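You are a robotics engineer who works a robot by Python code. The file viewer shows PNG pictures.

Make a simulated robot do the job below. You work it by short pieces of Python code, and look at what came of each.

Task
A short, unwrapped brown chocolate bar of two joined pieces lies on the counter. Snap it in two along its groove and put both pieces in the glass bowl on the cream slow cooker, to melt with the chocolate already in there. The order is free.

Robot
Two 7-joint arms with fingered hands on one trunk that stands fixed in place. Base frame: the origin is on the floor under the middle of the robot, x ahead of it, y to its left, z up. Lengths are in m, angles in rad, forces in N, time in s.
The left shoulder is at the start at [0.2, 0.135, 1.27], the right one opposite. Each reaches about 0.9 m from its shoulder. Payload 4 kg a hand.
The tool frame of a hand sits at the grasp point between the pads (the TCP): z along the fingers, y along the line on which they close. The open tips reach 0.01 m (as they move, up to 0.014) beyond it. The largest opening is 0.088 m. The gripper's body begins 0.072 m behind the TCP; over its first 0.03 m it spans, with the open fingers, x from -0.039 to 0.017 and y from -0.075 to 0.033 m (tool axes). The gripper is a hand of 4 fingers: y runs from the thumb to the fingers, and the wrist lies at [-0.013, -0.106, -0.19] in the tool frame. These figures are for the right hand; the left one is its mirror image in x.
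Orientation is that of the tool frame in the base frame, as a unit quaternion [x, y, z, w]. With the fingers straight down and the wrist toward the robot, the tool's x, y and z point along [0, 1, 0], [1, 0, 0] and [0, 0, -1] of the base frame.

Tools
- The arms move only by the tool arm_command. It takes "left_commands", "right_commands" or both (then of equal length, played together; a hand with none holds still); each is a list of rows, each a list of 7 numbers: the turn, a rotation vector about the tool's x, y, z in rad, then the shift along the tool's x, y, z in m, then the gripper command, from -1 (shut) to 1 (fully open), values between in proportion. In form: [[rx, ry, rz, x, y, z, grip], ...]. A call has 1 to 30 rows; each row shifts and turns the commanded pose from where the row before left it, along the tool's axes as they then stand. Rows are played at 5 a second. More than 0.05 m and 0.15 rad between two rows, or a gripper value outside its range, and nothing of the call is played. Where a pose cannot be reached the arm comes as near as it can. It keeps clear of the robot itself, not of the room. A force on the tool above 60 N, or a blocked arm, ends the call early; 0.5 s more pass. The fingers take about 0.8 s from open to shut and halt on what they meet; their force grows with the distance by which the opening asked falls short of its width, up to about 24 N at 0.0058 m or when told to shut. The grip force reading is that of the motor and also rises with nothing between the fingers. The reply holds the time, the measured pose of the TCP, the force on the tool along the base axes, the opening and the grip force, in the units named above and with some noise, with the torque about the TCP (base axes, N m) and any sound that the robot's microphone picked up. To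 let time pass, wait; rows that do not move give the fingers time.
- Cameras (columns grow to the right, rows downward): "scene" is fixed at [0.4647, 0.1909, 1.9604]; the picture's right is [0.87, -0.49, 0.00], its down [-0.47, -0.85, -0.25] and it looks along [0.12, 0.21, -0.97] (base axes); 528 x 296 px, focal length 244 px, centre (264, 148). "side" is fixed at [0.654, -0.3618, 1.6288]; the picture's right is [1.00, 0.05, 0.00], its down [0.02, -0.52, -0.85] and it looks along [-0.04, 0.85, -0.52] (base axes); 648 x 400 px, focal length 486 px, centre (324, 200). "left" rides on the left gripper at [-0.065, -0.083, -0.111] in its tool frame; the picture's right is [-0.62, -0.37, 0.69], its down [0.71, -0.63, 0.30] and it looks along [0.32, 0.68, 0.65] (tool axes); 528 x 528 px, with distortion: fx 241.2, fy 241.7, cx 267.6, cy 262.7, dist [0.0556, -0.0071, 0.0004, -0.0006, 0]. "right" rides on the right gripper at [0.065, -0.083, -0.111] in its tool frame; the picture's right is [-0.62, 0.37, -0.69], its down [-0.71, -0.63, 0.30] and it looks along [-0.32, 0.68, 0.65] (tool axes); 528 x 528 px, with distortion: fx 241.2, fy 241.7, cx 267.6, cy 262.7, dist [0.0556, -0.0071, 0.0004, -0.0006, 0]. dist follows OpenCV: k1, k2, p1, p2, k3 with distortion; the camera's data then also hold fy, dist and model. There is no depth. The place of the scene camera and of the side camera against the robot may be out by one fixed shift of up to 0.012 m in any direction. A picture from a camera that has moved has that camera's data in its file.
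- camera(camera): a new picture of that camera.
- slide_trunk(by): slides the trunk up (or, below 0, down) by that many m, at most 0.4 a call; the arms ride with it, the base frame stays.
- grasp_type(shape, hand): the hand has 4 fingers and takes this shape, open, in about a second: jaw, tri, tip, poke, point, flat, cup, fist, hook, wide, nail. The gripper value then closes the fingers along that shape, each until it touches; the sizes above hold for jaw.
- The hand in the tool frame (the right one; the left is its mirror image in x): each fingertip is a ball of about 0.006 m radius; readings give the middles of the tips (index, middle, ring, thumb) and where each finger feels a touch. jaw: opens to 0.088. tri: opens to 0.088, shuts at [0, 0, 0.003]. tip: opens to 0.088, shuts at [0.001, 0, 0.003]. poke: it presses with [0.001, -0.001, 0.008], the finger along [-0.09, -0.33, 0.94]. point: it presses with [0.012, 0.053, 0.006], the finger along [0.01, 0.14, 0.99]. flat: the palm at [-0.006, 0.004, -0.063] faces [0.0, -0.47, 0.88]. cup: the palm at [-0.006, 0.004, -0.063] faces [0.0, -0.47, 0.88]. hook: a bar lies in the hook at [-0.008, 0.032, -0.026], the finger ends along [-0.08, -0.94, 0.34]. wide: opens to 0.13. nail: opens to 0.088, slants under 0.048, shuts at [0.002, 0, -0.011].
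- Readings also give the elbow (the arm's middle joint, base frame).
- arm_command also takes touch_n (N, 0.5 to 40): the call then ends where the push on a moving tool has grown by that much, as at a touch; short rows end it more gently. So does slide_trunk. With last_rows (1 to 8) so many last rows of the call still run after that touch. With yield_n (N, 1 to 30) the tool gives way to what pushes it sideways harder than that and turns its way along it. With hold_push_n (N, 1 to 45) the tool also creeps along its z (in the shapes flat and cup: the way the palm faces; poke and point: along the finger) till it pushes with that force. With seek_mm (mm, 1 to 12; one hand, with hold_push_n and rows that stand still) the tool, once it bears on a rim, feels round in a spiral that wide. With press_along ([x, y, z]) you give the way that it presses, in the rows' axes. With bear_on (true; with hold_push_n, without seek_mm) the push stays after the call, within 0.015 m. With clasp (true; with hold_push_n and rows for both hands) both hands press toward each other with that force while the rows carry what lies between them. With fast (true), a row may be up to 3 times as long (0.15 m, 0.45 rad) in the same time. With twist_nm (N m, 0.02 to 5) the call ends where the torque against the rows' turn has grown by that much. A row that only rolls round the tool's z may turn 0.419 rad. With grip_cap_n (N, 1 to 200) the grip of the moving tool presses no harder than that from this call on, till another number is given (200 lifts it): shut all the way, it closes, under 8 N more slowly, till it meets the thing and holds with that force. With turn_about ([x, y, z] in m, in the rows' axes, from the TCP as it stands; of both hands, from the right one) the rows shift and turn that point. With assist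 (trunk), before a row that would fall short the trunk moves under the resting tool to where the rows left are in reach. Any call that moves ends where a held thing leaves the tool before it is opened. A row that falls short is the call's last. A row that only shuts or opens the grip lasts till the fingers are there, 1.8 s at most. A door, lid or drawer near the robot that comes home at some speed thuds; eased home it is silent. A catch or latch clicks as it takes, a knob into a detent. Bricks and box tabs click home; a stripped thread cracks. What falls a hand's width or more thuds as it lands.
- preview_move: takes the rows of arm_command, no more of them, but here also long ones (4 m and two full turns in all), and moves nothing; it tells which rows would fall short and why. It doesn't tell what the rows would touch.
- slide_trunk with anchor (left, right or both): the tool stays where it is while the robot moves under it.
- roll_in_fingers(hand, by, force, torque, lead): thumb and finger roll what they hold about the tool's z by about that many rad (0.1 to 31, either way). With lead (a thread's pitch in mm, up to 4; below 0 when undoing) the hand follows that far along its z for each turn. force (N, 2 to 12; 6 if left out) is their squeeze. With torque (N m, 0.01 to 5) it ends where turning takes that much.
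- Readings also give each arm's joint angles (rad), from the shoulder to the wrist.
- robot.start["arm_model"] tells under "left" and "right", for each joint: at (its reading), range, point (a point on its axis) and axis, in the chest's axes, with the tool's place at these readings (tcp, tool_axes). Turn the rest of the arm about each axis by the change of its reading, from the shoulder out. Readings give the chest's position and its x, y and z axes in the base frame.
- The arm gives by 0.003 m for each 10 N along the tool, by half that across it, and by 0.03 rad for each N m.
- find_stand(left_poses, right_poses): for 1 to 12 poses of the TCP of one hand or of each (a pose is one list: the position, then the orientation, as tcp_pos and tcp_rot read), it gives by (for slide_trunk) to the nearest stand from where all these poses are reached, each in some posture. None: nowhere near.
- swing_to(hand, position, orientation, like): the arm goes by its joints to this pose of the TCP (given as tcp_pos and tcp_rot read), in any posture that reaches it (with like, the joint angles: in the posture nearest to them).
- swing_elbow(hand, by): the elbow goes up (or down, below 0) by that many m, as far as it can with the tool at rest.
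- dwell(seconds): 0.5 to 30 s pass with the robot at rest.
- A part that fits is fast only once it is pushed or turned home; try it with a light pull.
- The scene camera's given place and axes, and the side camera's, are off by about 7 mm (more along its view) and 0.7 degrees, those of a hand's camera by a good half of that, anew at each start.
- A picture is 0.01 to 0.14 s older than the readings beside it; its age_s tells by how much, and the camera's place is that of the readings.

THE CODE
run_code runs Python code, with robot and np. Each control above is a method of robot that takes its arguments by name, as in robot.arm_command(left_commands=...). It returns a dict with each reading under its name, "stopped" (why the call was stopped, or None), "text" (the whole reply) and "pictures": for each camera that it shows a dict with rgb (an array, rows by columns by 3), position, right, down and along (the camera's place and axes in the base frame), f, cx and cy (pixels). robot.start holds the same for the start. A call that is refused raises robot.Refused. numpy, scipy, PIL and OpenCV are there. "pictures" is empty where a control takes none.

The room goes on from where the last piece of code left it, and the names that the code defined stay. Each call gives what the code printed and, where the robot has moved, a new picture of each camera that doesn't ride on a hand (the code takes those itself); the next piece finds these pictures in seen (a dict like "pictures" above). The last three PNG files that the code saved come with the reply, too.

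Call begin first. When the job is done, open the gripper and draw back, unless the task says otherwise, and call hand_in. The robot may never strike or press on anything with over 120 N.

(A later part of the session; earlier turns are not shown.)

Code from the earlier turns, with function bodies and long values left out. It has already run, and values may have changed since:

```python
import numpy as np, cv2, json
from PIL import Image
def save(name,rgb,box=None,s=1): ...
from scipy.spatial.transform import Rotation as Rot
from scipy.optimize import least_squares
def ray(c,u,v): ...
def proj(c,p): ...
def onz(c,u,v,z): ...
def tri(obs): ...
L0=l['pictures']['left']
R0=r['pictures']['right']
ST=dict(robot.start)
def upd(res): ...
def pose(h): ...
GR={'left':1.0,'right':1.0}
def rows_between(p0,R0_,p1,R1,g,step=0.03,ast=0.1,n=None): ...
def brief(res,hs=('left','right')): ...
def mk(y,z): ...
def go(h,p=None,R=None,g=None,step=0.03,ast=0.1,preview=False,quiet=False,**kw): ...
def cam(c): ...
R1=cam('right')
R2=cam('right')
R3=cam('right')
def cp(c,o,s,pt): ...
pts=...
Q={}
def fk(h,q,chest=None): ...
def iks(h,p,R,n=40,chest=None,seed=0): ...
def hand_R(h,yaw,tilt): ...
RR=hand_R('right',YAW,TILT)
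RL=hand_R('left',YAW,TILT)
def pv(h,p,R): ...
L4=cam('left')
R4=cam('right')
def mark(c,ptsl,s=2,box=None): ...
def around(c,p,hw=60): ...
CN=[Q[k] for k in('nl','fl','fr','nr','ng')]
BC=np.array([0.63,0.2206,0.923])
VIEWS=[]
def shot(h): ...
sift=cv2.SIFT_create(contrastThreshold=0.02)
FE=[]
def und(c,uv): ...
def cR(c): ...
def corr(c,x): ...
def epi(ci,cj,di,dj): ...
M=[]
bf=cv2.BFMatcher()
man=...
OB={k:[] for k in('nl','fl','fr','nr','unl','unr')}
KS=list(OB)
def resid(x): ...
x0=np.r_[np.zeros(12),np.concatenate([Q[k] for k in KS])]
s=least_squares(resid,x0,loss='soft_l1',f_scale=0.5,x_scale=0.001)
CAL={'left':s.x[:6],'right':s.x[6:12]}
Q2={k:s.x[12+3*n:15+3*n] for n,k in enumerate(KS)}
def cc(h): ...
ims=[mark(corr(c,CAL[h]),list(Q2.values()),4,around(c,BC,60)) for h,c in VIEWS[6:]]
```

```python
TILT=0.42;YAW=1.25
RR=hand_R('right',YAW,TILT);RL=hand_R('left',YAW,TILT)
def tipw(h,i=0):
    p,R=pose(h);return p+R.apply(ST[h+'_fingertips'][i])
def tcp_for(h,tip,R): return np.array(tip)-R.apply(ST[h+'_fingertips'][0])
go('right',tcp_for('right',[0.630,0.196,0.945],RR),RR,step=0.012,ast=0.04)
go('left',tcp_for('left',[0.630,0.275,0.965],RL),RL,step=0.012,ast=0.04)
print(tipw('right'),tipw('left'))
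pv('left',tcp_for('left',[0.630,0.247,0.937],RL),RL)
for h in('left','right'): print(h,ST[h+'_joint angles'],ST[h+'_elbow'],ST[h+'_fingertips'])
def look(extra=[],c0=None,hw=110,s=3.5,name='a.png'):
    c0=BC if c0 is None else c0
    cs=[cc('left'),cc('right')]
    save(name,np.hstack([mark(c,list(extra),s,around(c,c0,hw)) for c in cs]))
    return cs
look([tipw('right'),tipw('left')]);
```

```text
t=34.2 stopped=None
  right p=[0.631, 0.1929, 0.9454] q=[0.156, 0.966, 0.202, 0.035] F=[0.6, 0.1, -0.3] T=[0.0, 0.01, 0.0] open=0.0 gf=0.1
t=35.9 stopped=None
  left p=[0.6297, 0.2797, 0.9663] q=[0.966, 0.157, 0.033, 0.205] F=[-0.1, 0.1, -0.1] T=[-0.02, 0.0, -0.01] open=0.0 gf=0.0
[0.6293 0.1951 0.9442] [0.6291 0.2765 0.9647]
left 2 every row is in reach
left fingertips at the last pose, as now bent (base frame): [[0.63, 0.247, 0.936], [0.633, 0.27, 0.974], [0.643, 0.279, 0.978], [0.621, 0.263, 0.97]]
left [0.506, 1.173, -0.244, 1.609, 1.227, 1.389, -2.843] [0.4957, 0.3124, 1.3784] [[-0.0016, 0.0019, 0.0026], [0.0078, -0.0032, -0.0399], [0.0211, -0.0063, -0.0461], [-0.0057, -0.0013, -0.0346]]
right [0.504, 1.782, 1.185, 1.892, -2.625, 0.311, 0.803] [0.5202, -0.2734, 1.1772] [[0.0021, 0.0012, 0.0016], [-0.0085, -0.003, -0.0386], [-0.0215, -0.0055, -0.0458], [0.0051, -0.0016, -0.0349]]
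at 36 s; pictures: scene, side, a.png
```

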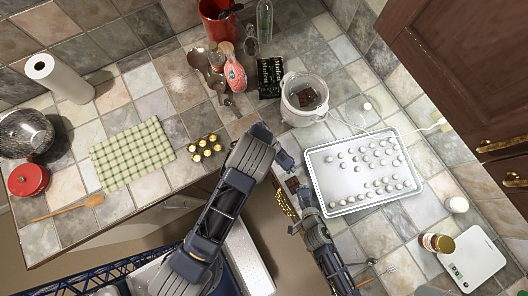

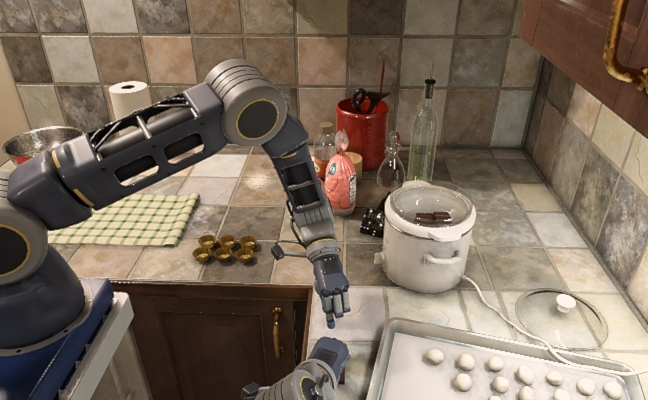

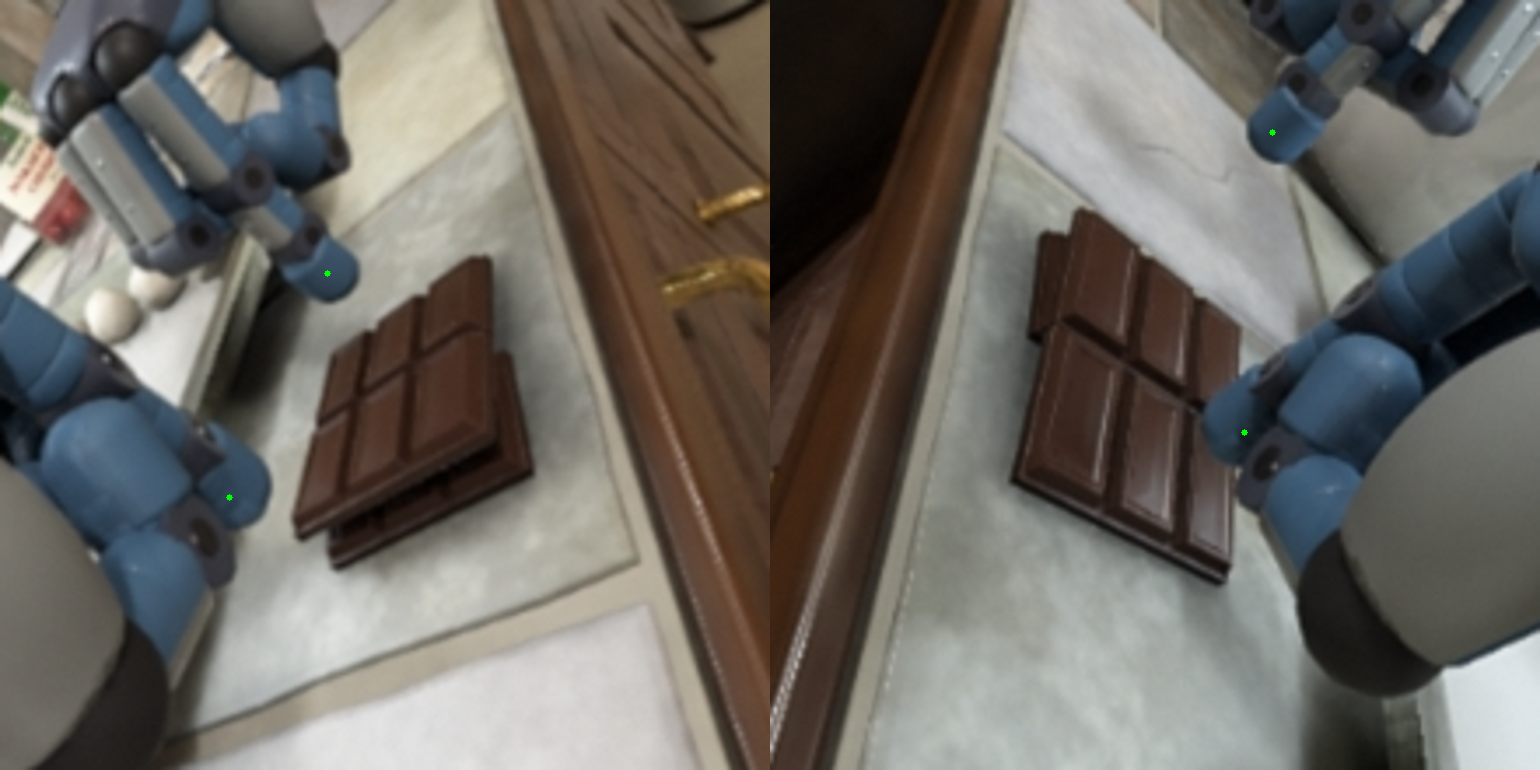

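```python
def rel(h,d,n=1,g=None,hold=0,**kw):
    p,R=pose(h);g=GR[h] if g is None else g;GR[h]=g
    v=R.inv().apply(np.array(d,float)/n)
    rows=[[0,0,0,*map(float,v),float(g)] for _ in range(n)]+[[0,0,0,0,0,0,float(g)]]*hold
    return upd(robot.arm_command(**{h+'_commands':rows},**kw))
t=tipw('right');rel('right',np.array([0.630,0.1975,0.934])-t,3);print(tipw('right'))
res=rel('right',[0,0,-0.012],12,touch_n=2.5);print(res['text']);print(tipw('right'))
t=tipw('left');res=rel('left',np.array([0.630,0.246,0.944])-t,8,touch_n=3);brief(res);print(tipw('left'),tipw('right'))
look([tipw('right'),tipw('left')]);
```

```text
[0.6304 0.1978 0.9336]
time_s: 39.4
left_tcp_pos: [0.6294, 0.2797, 0.9662]
left_tcp_rot: [0.966, 0.157, 0.033, 0.205]
left_force: [-0.1, -0.5, 0.0]
left_ft_torque: [0.04, 0.02, 0.02]
left_opening: 0.0
left_gripper_force: 0.1
left_shape: poke
left_fingertips: [[-0.0016, 0.0019, 0.0026], [0.0078, -0.0032, -0.0399], [0.0211, -0.0063, -0.0461], [-0.0057, -0.0013, -0.0346]]
left_joint angles: [0.506, 1.171, -0.244, 1.611, 1.229, 1.389, -2.843]
left_elbow: [0.4957, 0.3124, 1.3784]
right_tcp_pos: [0.6323, 0.1963, 0.9294]
right_tcp_rot: [0.157, 0.965, 0.205, 0.037]
right_force: [0.6, 0.5, 1.0]
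right_ft_torque: [-0.02, 0.01, -0.01]
right_opening: 0.0
right_gripper_force: 0.0
right_shape: poke
right_fingertips: [[0.0019, 0.0021, 0.003], [-0.0085, -0.003, -0.0386], [-0.0215, -0.0055, -0.0458], [0.0051, -0.0016, -0.0349]]
right_touch: [[0.0035, 0.0041, 0.0105], -, -, -]
right_joint angles: [0.501, 1.827, 1.178, 1.855, -2.648, 0.293, 0.78]
right_elbow: [0.5204, -0.2721, 1.1633]
right joints allow a turn about the tool's z of: [0.349, -3.142]
trunk travel left (down, up): [-0.724, 0.046]
chest position: [0.201, -0.0002, 1.2689]
chest axes: [[1.0, 0.0, -0.0017], [0.0, 1.0, -0.0003], [0.0017, 0.0003, 1.0]]
stopped in row 9 (right hand): the force on the tool changed by as much as was asked; the commanded pose now lies on the row's line, as far along as the tool got
[0.6315 0.1999 0.9275]
t=41.5 stopped=None
  left p=[0.631, 0.2494, 0.9461] q=[0.966, 0.157, 0.033, 0.205] F=[-0.4, 0.3, 0.7] T=[-0.03, 0.0, 0.04] open=0.0 gf=0.1
  right p=[0.6323, 0.1962, 0.9294] q=[0.157, 0.965, 0.205, 0.037] F=[0.5, 0.2, 0.8] T=[-0.03, 0.06, 0.01] open=0.0 gf=0.0
[0.6304 0.2462 0.9445] [0.6307 0.1962 0.9271]
at 41 s; pictures: scene, side, a.png
```

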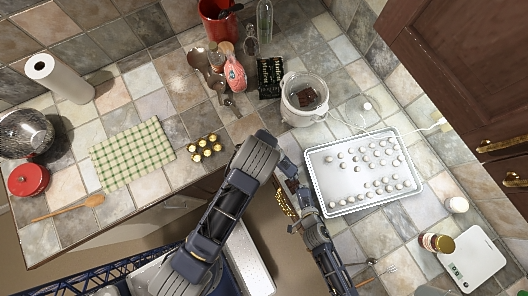

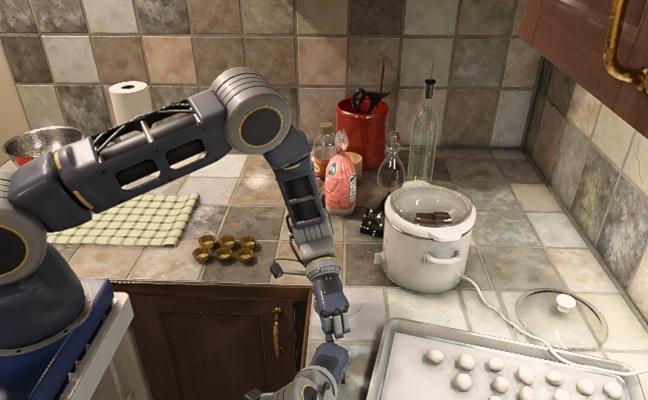

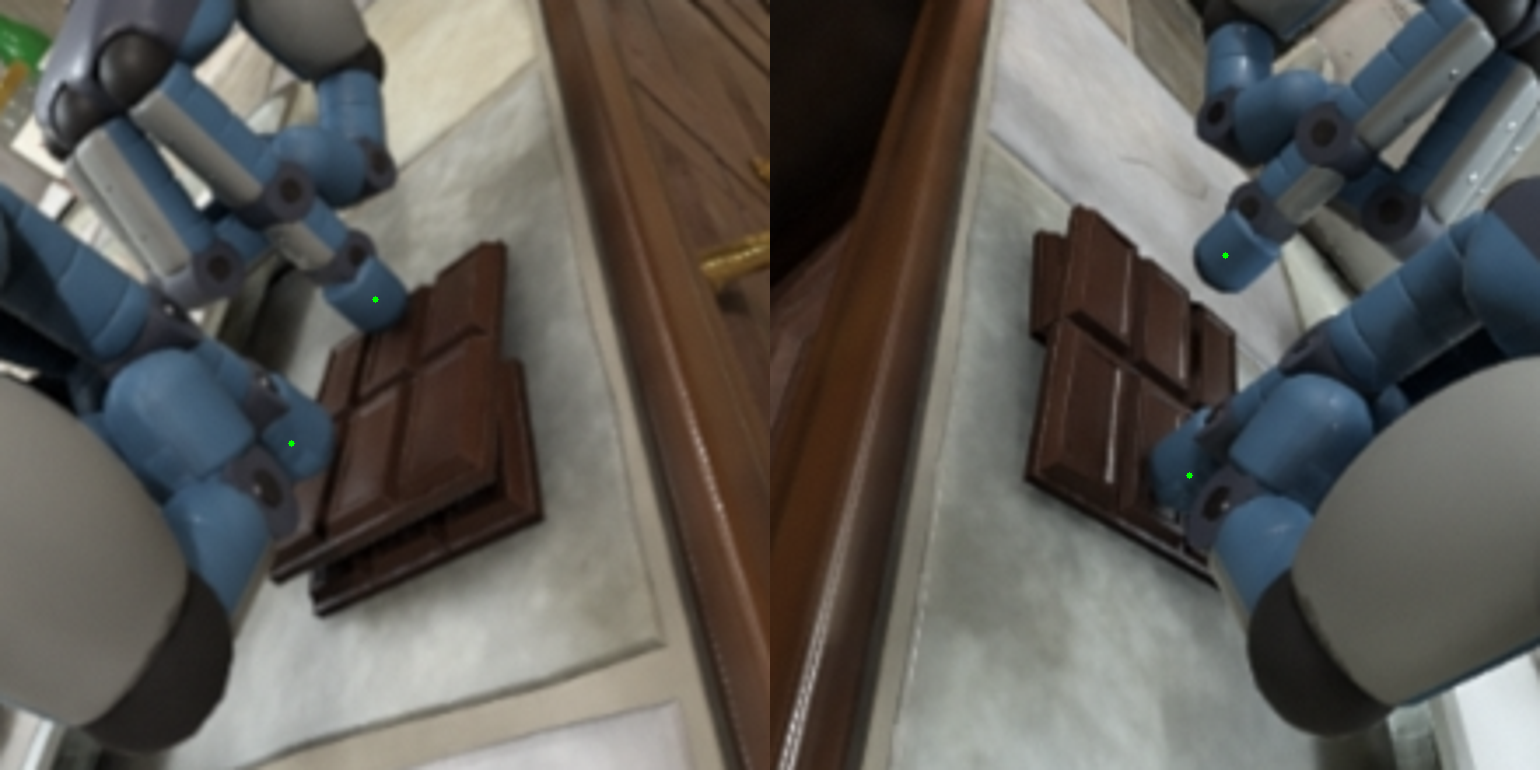

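```python
def rel2(dl,dr,n=1,hold=0,**kw):
    out={}
    for h,d in(('left',dl),('right',dr)):
        v=pose(h)[1].inv().apply(np.array(d,float)/n)
        out[h+'_commands']=[[0,0,0,*map(float,v),float(GR[h])] for _ in range(n)]+[[0,0,0,0,0,0,float(GR[h])]]*hold
    return upd(robot.arm_command(**out,**kw))
def show(res):
    print('t',res['time_s'],res['stopped'])
    for h in('left','right'):
        print('  ',h,'tcp',res[h+'_tcp_pos'],'tip',tipw(h),'F',res[h+'_force'],'touch',res.get(h+'_touch'))
    for ln in res['text'].split('\n'):
        if any(w in ln.lower() for w in('sound','heard','mean','crack','snap','click','thud')): print('   >>',ln)
res=rel2([0,0,0],[0,0,-0.001],1,2);show(res)
res=rel('left',[0,0,-0.012],16,touch_n=2);show(res)
for i in range(2):
    res=rel2([0,0,-0.001],[0,0,-0.001],2,3);show(res)
print(res['text'])
look();
```

```text
t 42.2 None
   left tcp [0.6308, 0.2493, 0.9463] tip [0.6302 0.2461 0.9447] F [0.1, 0.1, 0.6] touch None
   right tcp [0.6323, 0.1962, 0.9293] tip [0.6303 0.198  0.9282] F [-0.8, -0.4, -0.9] touch None
   >> left_mean force: [-0.43, 0.19, 0.1]
   >> right_mean force: [-0.39, -0.34, 0.03]
t 46.1 stopped in row 16 (left hand): the force on the tool changed by as much as was asked; the commanded pose now lies on the row's line, as far along as the tool got
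   left tcp [0.6304, 0.2489, 0.9359] tip [0.6298 0.2457 0.9343] F [0.1, -0.8, 2.2] touch [[-0.0022, -0.0011, 0.0069], None, None, None]
   right tcp [0.6322, 0.1957, 0.9318] tip [0.631  0.1988 0.9294] F [-0.1, -0.2, 2.5] touch [[0.0039, 0.0022, 0.0086], None, None, None]
t 47.1 None
   left tcp [0.631, 0.2494, 0.9357] tip [0.6304 0.2462 0.9341] F [1.1, -0.3, 2.3] touch [[-0.002, -0.0009, 0.0068], None, None, None]
   right tcp [0.6324, 0.1959, 0.9318] tip [0.6314 0.1975 0.9309] F [-0.3, -0.2, 2.9] touch [[0.0041, 0.002, 0.0083], None, None, None]
   >> left_mean force: [-0.05, -0.15, 1.75]
   >> right_mean force: [-0.26, -0.31, 2.3]
t 48.6 None
   left tcp [0.6311, 0.2498, 0.9359] tip [0.6301 0.2465 0.9344] F [-1.5, 0.4, 5.7] touch [[-0.0029, 0.0031, 0.0087], None, None, None]
   right tcp [0.6317, 0.1955, 0.9294] tip [0.6314 0.199  0.9281] F [-0.9, -1.2, 4.9] touch [[0.0038, 0.004, 0.0092], None, None, None]
   >> left_mean force: [-0.15, -0.41, 4.38]
   >> right_mean force: [-0.37, -0.94, 4.61]
time_s: 48.6
left_tcp_pos: [0.6311, 0.2498, 0.9359]
left_tcp_rot: [0.966, 0.156, 0.033, 0.205]
left_force: [-1.5, 0.4, 5.7]
left_mean force: [-0.15, -0.41, 4.38]
left_ft_torque: [-0.06, 0.02, 0.03]
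left_opening: 0.0
left_gripper_force: 0.0
left_shape: poke
left_fingertips: [[-0.002, 0.002, 0.0025], [0.0078, -0.0032, -0.0399], [0.0211, -0.0063, -0.0461], [-0.0057, -0.0013, -0.0346]]
left_touch: [[-0.0029, 0.0031, 0.0087], -, -, -]
left_joint angles: [0.485, 1.225, -0.197, 1.632, 1.272, 1.319, -2.894]
left_elbow: [0.5062, 0.3032, 1.3588]
right_tcp_pos: [0.6317, 0.1955, 0.9294]
right_tcp_rot: [0.156, 0.965, 0.206, 0.035]
right_force: [-0.9, -1.2, 4.9]
right_mean force: [-0.37, -0.94, 4.61]
right_ft_torque: [-0.01, 0.04, -0.02]
right_opening: 0.0
right_gripper_force: 0.1
right_shape: poke
right_fingertips: [[0.0014, 0.0024, 0.0025], [-0.0085, -0.003, -0.0386], [-0.0215, -0.0055, -0.0458], [0.0044, -0.0031, -0.0349]]
right_touch: [[0.0038, 0.004, 0.0092], -, -, -]
right_joint angles: [0.504, 1.829, 1.178, 1.857, -2.648, 0.291, 0.78]
right_elbow: [0.5182, -0.2721, 1.163]
left joints allow a turn about the tool's z of: [2.094, -6.283]
right joints allow a turn about the tool's z of: [0.349, -3.142]
trunk travel left (down, up): [-0.724, 0.046]
chest position: [0.2007, -0.0005, 1.2691]
chest axes: [[1.0, 0.0, -0.0015], [0.0, 1.0, -0.0001], [0.0015, 0.0001, 1.0]]
at 49 s; pictures: scene, side, a.png
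```

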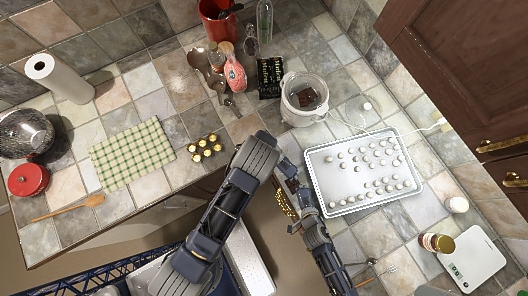

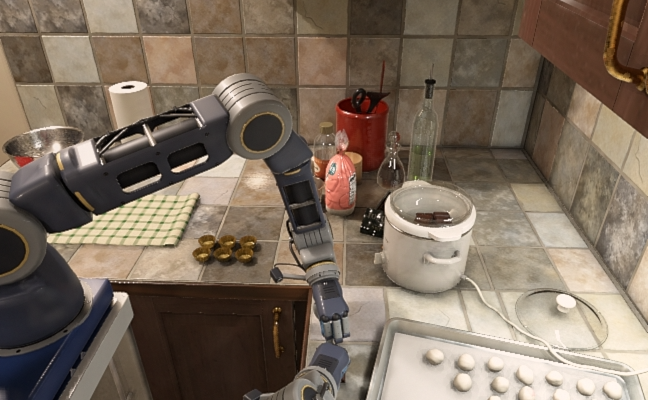

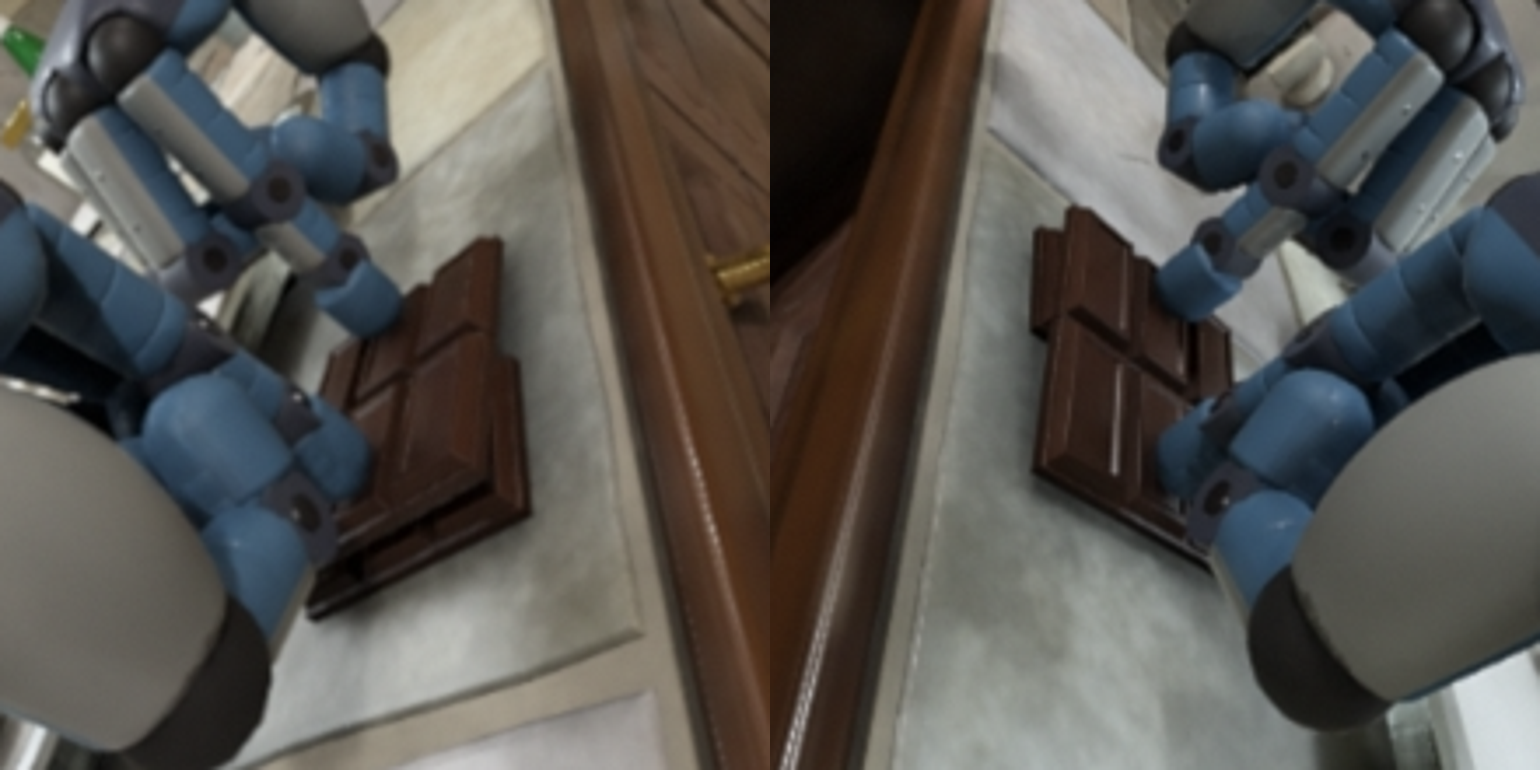

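```python
prev=4.5
for i in range(12):
    res=rel2([0,0,-0.001],[0,0,-0.001],2,3);show(res)
    f=(res['left_mean force'][2]+res['right_mean force'][2])/2
    extra=[k for k in res if 'sound' in k]
    if extra: print({k:res[k] for k in extra})
    if f<prev-1 or f>25 or res['stopped'] or extra: break
    prev=f
print(res['text'])
look();
```

```text
t 50.1 None
   left tcp [0.6327, 0.2478, 0.9361] tip [0.631  0.2484 0.9327] F [0.7, -3.8, 8.1] touch [[-0.0035, 0.0008, 0.0077], None, None, None]
   right tcp [0.6316, 0.1956, 0.9298] tip [0.6305 0.1982 0.9269] F [-0.4, 0.8, 7.3] touch [[0.0038, 0.0032, 0.0088], None, None, None]
   >> left_mean force: [-0.05, -2.6, 7.61]
   >> right_mean force: [0.43, 0.03, 6.98]
t 51.6 None
   left tcp [0.6329, 0.2477, 0.9362] tip [0.6299 0.2478 0.9336] F [3.0, -4.1, 11.7] touch [[-0.004, -0.001, 0.0079], None, None, None]
   right tcp [0.6323, 0.1959, 0.9309] tip [0.6305 0.1975 0.9283] F [-1.2, 0.4, 11.0] touch [[0.0046, 0.0028, 0.0096], None, None, None]
   >> left_mean force: [1.63, -4.22, 9.99]
   >> right_mean force: [-0.01, -0.67, 10.82]
t 52.6 None
   left tcp [0.6331, 0.2474, 0.936] tip [0.6309 0.2492 0.9352] F [0.4, -4.4, 12.8] touch [[-0.005, -0.001, 0.0076], None, None, None]
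   right tcp [0.6322, 0.1956, 0.931] tip [0.631  0.1985 0.9284] F [-0.8, -0.4, 12.7] touch [[0.0035, 0.0037, 0.0091], None, None, None]
   >> left_mean force: [0.41, -4.47, 12.69]
   >> right_mean force: [-1.02, 0.11, 12.74]
t 54.0 None
   left tcp [0.6337, 0.2454, 0.9352] tip [0.63   0.246  0.9335] F [1.6, -4.8, 15.0] touch [[-0.0042, -0.0024, 0.0068], None, None, None]
   right tcp [0.6323, 0.1957, 0.9304] tip [0.6311 0.1987 0.9278] F [0.3, -0.3, 13.9] touch [[0.0044, 0.0029, 0.0092], None, None, None]
   >> left_mean force: [1.12, -3.94, 14.97]
   >> right_mean force: [0.75, -0.73, 14.6]
t 55.5 None
   left tcp [0.6336, 0.2453, 0.9352] tip [0.6299 0.2459 0.9335] F [1.4, -3.4, 17.7] touch [[-0.0042, -0.0026, 0.0075], None, None, None]
   right tcp [0.6326, 0.1966, 0.93] tip [0.6304 0.1982 0.9285] F [-0.2, 1.7, 16.3] touch [[0.0044, 0.0032, 0.0078], None, None, None]
   >> left_mean force: [1.58, -3.67, 18.01]
   >> right_mean force: [-0.73, 0.74, 16.71]
t 56.9 None
   left tcp [0.6326, 0.2469, 0.9349] tip [0.63   0.2494 0.9327] F [1.3, -3.1, 19.9] touch [[-0.0038, -0.0001, 0.0077], None, None, None]
   right tcp [0.6328, 0.1973, 0.9305] tip [0.6302 0.1972 0.9282] F [0.7, -0.2, 18.4] touch [[0.004, 0.002, 0.008], None, None, None]
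   >> left_mean force: [0.74, -3.57, 20.1]
   >> right_mean force: [1.0, 0.52, 18.18]
t 58.3 None
   left tcp [0.6326, 0.2471, 0.9346] tip [0.63   0.2496 0.9324] F [0.5, -4.1, 21.0] touch [[-0.0043, -0.0005, 0.008], None, None, None]
   right tcp [0.6327, 0.1973, 0.9308] tip [0.6301 0.1972 0.9285] F [0.9, 0.0, 18.8] touch [[0.0039, 0.002, 0.0078], None, None, None]
   >> left_mean force: [0.92, -3.38, 21.12]
   >> right_mean force: [0.54, 0.86, 18.81]
t 59.8 None
   left tcp [0.633, 0.2464, 0.935] tip [0.6293 0.2483 0.9328] F [0.8, -4.9, 22.6] touch [[-0.0043, -0.0024, 0.0076], None, None, None]
   right tcp [0.6324, 0.1954, 0.93] tip [0.6313 0.1978 0.9278] F [-2.1, -3.2, 21.3] touch [[0.0043, 0.0042, 0.0072], None, None, None]
   >> left_mean force: [0.14, -3.94, 22.44]
   >> right_mean force: [-1.63, -2.0, 21.42]
t 61.3 None
   left tcp [0.6326, 0.2469, 0.9336] tip [0.628  0.2486 0.9313] F [-0.6, -3.2, 25.2] touch [[-0.0051, -0.0018, 0.0071], None, None, None]
   right tcp [0.6317, 0.1945, 0.9303] tip [0.6322 0.1985 0.929 ] F [-3.1, -6.6, 23.3] touch [[0.0029, 0.0049, 0.0071], None, None, None]
   >> left_mean force: [-0.48, -3.51, 25.71]
   >> right_mean force: [-2.92, -6.35, 23.98]
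t 62.8 None
   left tcp [0.6325, 0.2471, 0.9333] tip [0.628  0.2488 0.9309] F [0.7, -3.2, 27.7] touch [[-0.0041, -0.0019, 0.0068], None, None, None]
   right tcp [0.6315, 0.1942, 0.9304] tip [0.632  0.1982 0.9291] F [-3.5, -7.1, 25.8] touch [[0.003, 0.0057, 0.0087], None, None, None]
   >> left_mean force: [0.49, -3.22, 27.58]
   >> right_mean force: [-3.59, -7.82, 26.13]
time_s: 62.8
left_tcp_pos: [0.6325, 0.2471, 0.9333]
left_tcp_rot: [0.965, 0.154, 0.034, 0.209]
left_force: [0.7, -3.2, 27.7]
left_mean force: [0.49, -3.22, 27.58]
left_ft_torque: [-0.1, 0.1, 0.0]
left_opening: 0.0
left_gripper_force: 0.0
left_shape: poke
left_fingertips: [[-0.0038, -0.0037, 0.0009], [0.0078, -0.0032, -0.0399], [0.0211, -0.0063, -0.0461], [-0.0057, -0.0013, -0.0346]]
left_touch: [[-0.0041, -0.0019, 0.0068], -, -, -]
left_joint angles: [0.487, 1.236, -0.19, 1.618, 1.274, 1.323, -2.89]
left_elbow: [0.5078, 0.3048, 1.3537]
right_tcp_pos: [0.6315, 0.1942, 0.9304]
right_tcp_rot: [0.153, 0.964, 0.214, 0.037]
right_force: [-3.5, -7.1, 25.8]
right_mean force: [-3.59, -7.82, 26.13]
right_ft_torque: [0.19, 0.04, 0.05]
right_opening: 0.0
right_gripper_force: 0.0
right_shape: poke
right_fingertips: [[0.0008, 0.003, 0.0028], [-0.0085, -0.003, -0.0386], [-0.0215, -0.0055, -0.0458], [0.0045, -0.0019, -0.0353]]
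right_touch: [[0.003, 0.0057, 0.0087], -, -, -]
right_joint angles: [0.511, 1.84, 1.18, 1.854, -2.651, 0.276, 0.77]
right_elbow: [0.5159, -0.2719, 1.1606]
left joints allow a turn about the tool's z of: [2.094, -6.283]
right joints allow a turn about the tool's z of: [0.349, -3.142]
trunk travel left (down, up): [-0.724, 0.046]
chest position: [0.1997, 0.0009, 1.269]
chest axes: [[1.0, 0.0, -0.0005], [0.0, 1.0, 0.0005], [0.0005, -0.0005, 1.0]]
at 63 s; pictures: scene, side, a.png
```

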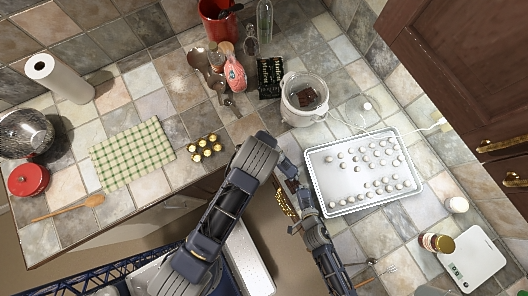

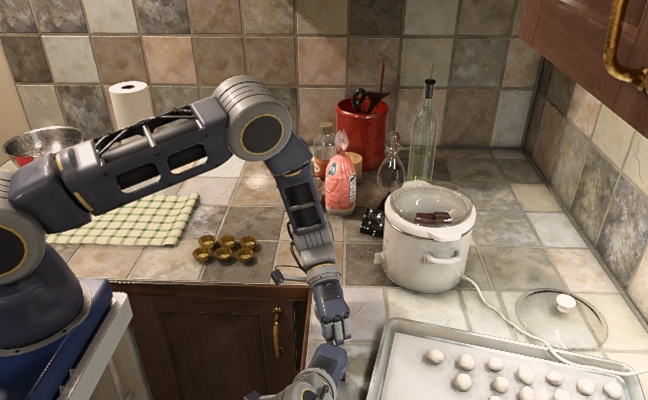

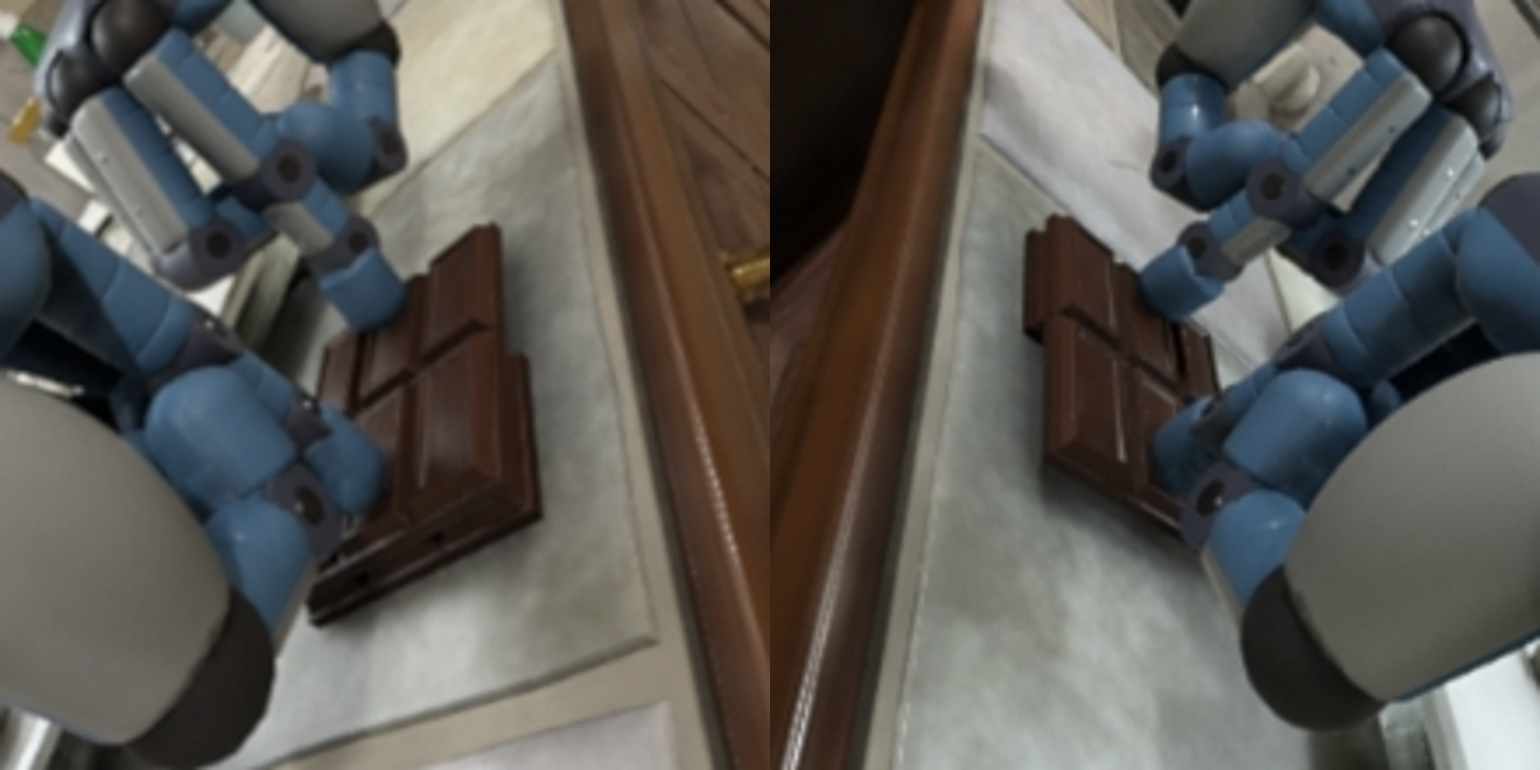

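```python
prev=26
for i in range(10):
    fr=np.array(res['right_mean force']);fl=np.array(res['left_mean force'])
    dr=np.clip(fr[:2]*0.0001,-0.0008,0.0008);dl=np.clip((fl[:2]-[0,-3])*0.0001,-0.0008,0.0008)
    res=rel2([*dl,-0.001 if fl[2]<fr[2]+4 else 0],[*dr,-0.001],2,3);show(res)
    print('    tips',res['left_fingertips'][0],res['right_fingertips'][0])
    extra=[k for k in res if 'sound' in k]
    if extra: print({k:res[k] for k in extra})
    if res['stopped'] or extra: break
    f=res['right_mean force'][2]
    if f<prev-2 or f>39 or res['left_fingertips'][0][1]<-0.011: break
    prev=f
print(res['text'])
look();
```

```text
t 64.0 None
   left tcp [0.6324, 0.247, 0.9337] tip [0.6279 0.2487 0.9313] F [0.8, -3.9, 28.9] touch [[-0.0055, -0.0019, 0.0059], None, None, None]
   right tcp [0.631, 0.1934, 0.9301] tip [0.6315 0.1974 0.9288] F [-4.4, -8.8, 27.9] touch [[0.0034, 0.0052, 0.0084], None, None, None]
   >> left_mean force: [0.51, -3.52, 28.41]
   >> right_mean force: [-3.5, -8.36, 27.68]
    tips [-0.0038, -0.0037, 0.0009] [0.0008, 0.003, 0.0028]
t 65.2 None
   left tcp [0.6324, 0.2471, 0.9337] tip [0.6279 0.2487 0.9313] F [-0.2, -3.2, 32.2] touch [[-0.0046, -0.0024, 0.0071], None, None, None]
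   right tcp [0.6308, 0.1929, 0.9299] tip [0.6318 0.1981 0.9293] F [-2.7, -8.3, 29.4] touch [[0.0035, 0.0074, 0.0082], None, None, None]
   >> left_mean force: [0.13, -3.51, 32.19]
   >> right_mean force: [-3.1, -8.68, 29.88]
    tips [-0.0038, -0.0037, 0.0009] [0.0007, 0.0045, 0.0028]
t 66.7 None
   left tcp [0.6326, 0.247, 0.9336] tip [0.6281 0.2487 0.9312] F [-2.0, -3.1, 34.9] touch [[-0.0052, -0.0025, 0.007], None, None, None]
   right tcp [0.6306, 0.1929, 0.9304] tip [0.6312 0.198  0.9276] F [-3.3, -7.6, 31.3] touch [[0.0032, 0.0072, 0.0092], None, None, None]
   >> left_mean force: [-1.65, -2.92, 34.54]
   >> right_mean force: [-3.89, -7.41, 32.18]
    tips [-0.0038, -0.0037, 0.0009] [0.001, 0.0034, 0.0047]
t 68.2 None
   left tcp [0.6325, 0.2473, 0.9335] tip [0.6294 0.249  0.9317] F [-1.9, -3.3, 36.0] touch [[-0.0051, -0.002, 0.0073], None, None, None]
   right tcp [0.6302, 0.1925, 0.9304] tip [0.6309 0.1976 0.9276] F [-0.4, -6.1, 33.2] touch [[0.0029, 0.0072, 0.0098], None, None, None]
   >> left_mean force: [-2.68, -2.97, 36.46]
   >> right_mean force: [-0.92, -6.44, 33.17]
    tips [-0.0024, -0.0031, 0.0006] [0.001, 0.0034, 0.0047]
t 69.7 None
   left tcp [0.6326, 0.2474, 0.9343] tip [0.6295 0.2491 0.9325] F [-1.4, -3.6, 38.3] touch [[-0.0048, -0.0013, 0.0074], None, None, None]
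   right tcp [0.6303, 0.1925, 0.9304] tip [0.631  0.1977 0.9276] F [-1.8, -3.4, 33.7] touch [[0.0028, 0.0068, 0.009], None, None, None]
   >> left_mean force: [-0.98, -3.51, 36.83]
   >> right_mean force: [-1.34, -3.56, 33.19]
    tips [-0.0024, -0.0031, 0.0006] [0.001, 0.0034, 0.0047]
t 71.2 None
   left tcp [0.6324, 0.2476, 0.9345] tip [0.6302 0.2492 0.9325] F [-1.3, -3.1, 39.6] touch [[-0.005, -0.0005, 0.0079], None, None, None]
   right tcp [0.6296, 0.1938, 0.9292] tip [0.6303 0.199  0.9264] F [0.0, -0.8, 34.6] touch [[0.0028, 0.0072, 0.0089], None, None, None]
   >> left_mean force: [-1.28, -3.73, 38.47]
   >> right_mean force: [-0.05, -1.26, 34.22]
    tips [-0.0016, -0.0028, 0.0009] [0.001, 0.0034, 0.0047]
t 72.7 None
   left tcp [0.6332, 0.2476, 0.9349] tip [0.6302 0.2474 0.9334] F [-2.0, -3.7, 41.4] touch [[-0.0049, -0.0002, 0.0082], None, None, None]
   right tcp [0.6298, 0.1941, 0.9292] tip [0.6305 0.1993 0.9265] F [1.6, 0.4, 37.2] touch [[0.0032, 0.0064, 0.0086], None, None, None]
   >> left_mean force: [-1.59, -3.39, 41.4]
   >> right_mean force: [1.08, -0.33, 36.34]
    tips [-0.0029, -0.0013, 0.0011] [0.001, 0.0034, 0.0047]
t 74.0 None
   left tcp [0.6323, 0.2477, 0.934] tip [0.6295 0.2497 0.9315] F [-1.5, -2.3, 43.3] touch [[-0.0051, -0.0005, 0.0086], None, None, None]
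   right tcp [0.6317, 0.1933, 0.9285] tip [0.6305 0.1972 0.9276] F [3.6, 0.2, 36.9] touch [[0.004, 0.0073, 0.0097], None, None, None]
   >> left_mean force: [-1.49, -2.68, 43.56]
   >> right_mean force: [1.71, 0.14, 37.58]
    tips [-0.002, -0.0036, 0.0011] [0.0024, 0.0026, 0.0022]
t 75.1 None
   left tcp [0.6321, 0.2477, 0.9345] tip [0.6294 0.2479 0.9329] F [-0.5, -2.7, 43.9] touch [[-0.0042, 0.0005, 0.008], None, None, None]
   right tcp [0.6309, 0.1921, 0.9271] tip [0.6314 0.1958 0.926 ] F [1.7, 0.5, 38.9] touch [[0.0031, 0.0068, 0.0088], None, None, None]
   >> left_mean force: [-0.87, -2.05, 44.6]
   >> right_mean force: [3.23, 0.61, 38.55]
    tips [-0.0025, -0.0016, 0.001] [0.0007, 0.0028, 0.0026]
t 76.6 None
   left tcp [0.6324, 0.2472, 0.9362] tip [0.6297 0.2474 0.9346] F [0.7, -1.9, 45.3] touch [[-0.0038, -0.0009, 0.0082], None, None, None]
   right tcp [0.631, 0.1922, 0.9266] tip [0.6315 0.1959 0.9255] F [1.6, 0.5, 39.2] touch [[0.0033, 0.0067, 0.0084], None, None, None]
   >> left_mean force: [-0.61, -2.22, 45.44]
   >> right_mean force: [1.44, -0.26, 38.87]
    tips [-0.0025, -0.0016, 0.001] [0.0007, 0.0028, 0.0026]
time_s: 76.6
left_tcp_pos: [0.6324, 0.2472, 0.9362]
left_tcp_rot: [0.964, 0.155, 0.035, 0.213]
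left_force: [0.7, -1.9, 45.3]
left_mean force: [-0.61, -2.22, 45.44]
left_ft_torque: [-0.16, 0.15, -0.01]
left_opening: 0.0
left_gripper_force: 0.1
left_shape: poke
left_fingertips: [[-0.0025, -0.0016, 0.001], [0.0078, -0.0032, -0.0399], [0.0211, -0.0063, -0.0461], [-0.0057, -0.0013, -0.0346]]
left_touch: [[-0.0038, -0.0009, 0.0082], -, -, -]
left_joint angles: [0.492, 1.237, -0.187, 1.616, 1.271, 1.33, -2.89]
left_elbow: [0.507, 0.3082, 1.3544]
right_tcp_pos: [0.631, 0.1922, 0.9266]
right_tcp_rot: [0.153, 0.962, 0.222, 0.037]
right_force: [1.6, 0.5, 39.2]
right_mean force: [1.44, -0.26, 38.87]
right_ft_torque: [0.4, 0.01, 0.0]
right_opening: 0.0
right_gripper_force: 0.1
right_shape: poke
right_fingertips: [[0.0007, 0.0028, 0.0026], [-0.0085, -0.003, -0.0386], [-0.0215, -0.0055, -0.0458], [0.0045, -0.0019, -0.0353]]
right_touch: [[0.0033, 0.0067, 0.0084], -, -, -]
right_joint angles: [0.524, 1.861, 1.18, 1.847, -2.663, 0.26, 0.757]
right_elbow: [0.5123, -0.278, 1.1545]
left joints allow a turn about the tool's z of: [2.094, -6.283]
right joints allow a turn about the tool's z of: [0.349, -3.142]
trunk travel left (down, up): [-0.724, 0.046]
chest position: [0.1997, 0.0009, 1.2695]
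chest axes: [[1.0, 0.0, 0.0001], [0.0, 1.0, 0.0005], [-0.0001, -0.0005, 1.0]]
at 77 s; pictures: scene, side, a.png
```

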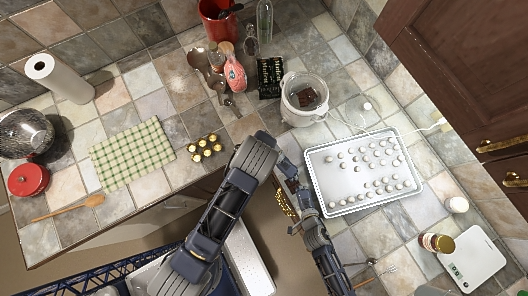

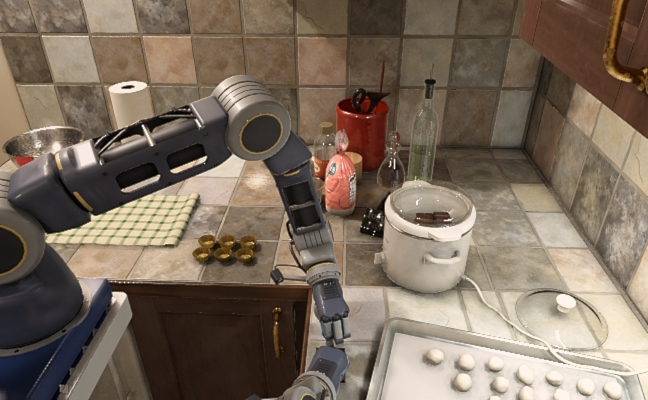

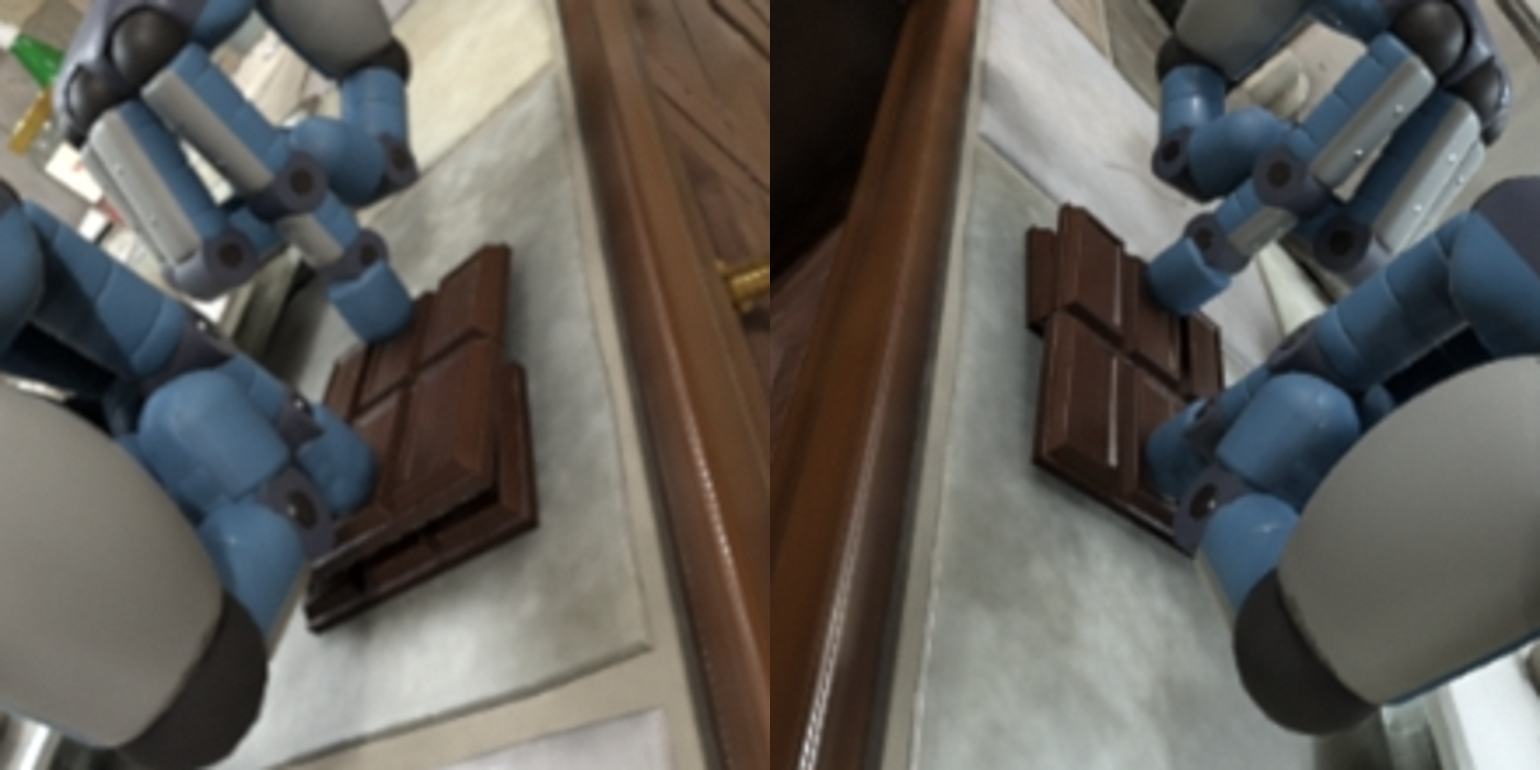

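```python
A=[cc('left'),cc('right')]
for i in range(6):
    res=rel2([0,0,-0.0+0.0030],[0,0.0006,0.0033],3,2)
    print(res['left_mean force'],res['right_mean force'],tipw('left'),tipw('right'))
B=[cc('left'),cc('right')]
res=rel2([0,0.002,0.012],[0,-0.002,0.012],4,2);show(res)
save('a.png',np.vstack([np.hstack([mark(c,[],7,around(c,BC,60)) for c in A]),np.hstack([mark(c,[],7,around(c,BC,60)) for c in B])]))
look(list(Q2.values()),name='b.png');
```

```text
[0.39, -1.56, 38.75] [1.38, 0.11, 34.17] [0.6299 0.2481 0.9337] [0.6295 0.1978 0.9265]
[1.5, -2.01, 31.95] [-0.08, -0.58, 28.59] [0.6299 0.248  0.9338] [0.6293 0.1976 0.9265]
[1.05, -3.03, 24.87] [-0.7, -1.16, 21.68] [0.6296 0.2488 0.9344] [0.6329 0.1967 0.9266]
[2.96, -2.59, 18.72] [-0.81, -2.9, 17.01] [0.6295 0.2491 0.9327] [0.6317 0.1971 0.9271]
[3.14, -3.34, 10.42] [-1.6, -2.36, 10.45] [0.6295 0.2493 0.9327] [0.6331 0.1979 0.928 ]
[0.85, -1.91, 4.35] [-0.8, -1.11, 4.95] [0.624  0.2545 0.9354] [0.6317 0.1989 0.928 ]
t 87.0 None
   left tcp [0.6308, 0.2512, 0.9454] tip [0.6297 0.25   0.9438] F [0.0, 0.3, -1.4] touch None
   right tcp [0.6319, 0.1935, 0.9384] tip [0.6306 0.1958 0.936 ] F [-0.3, 0.5, -0.6] touch None
   >> left_mean force: [-0.23, 0.44, -0.19]
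   >> right_mean force: [-0.04, -0.1, 0.18]
at 87 s; pictures: scene, side, a.png, b.png
```

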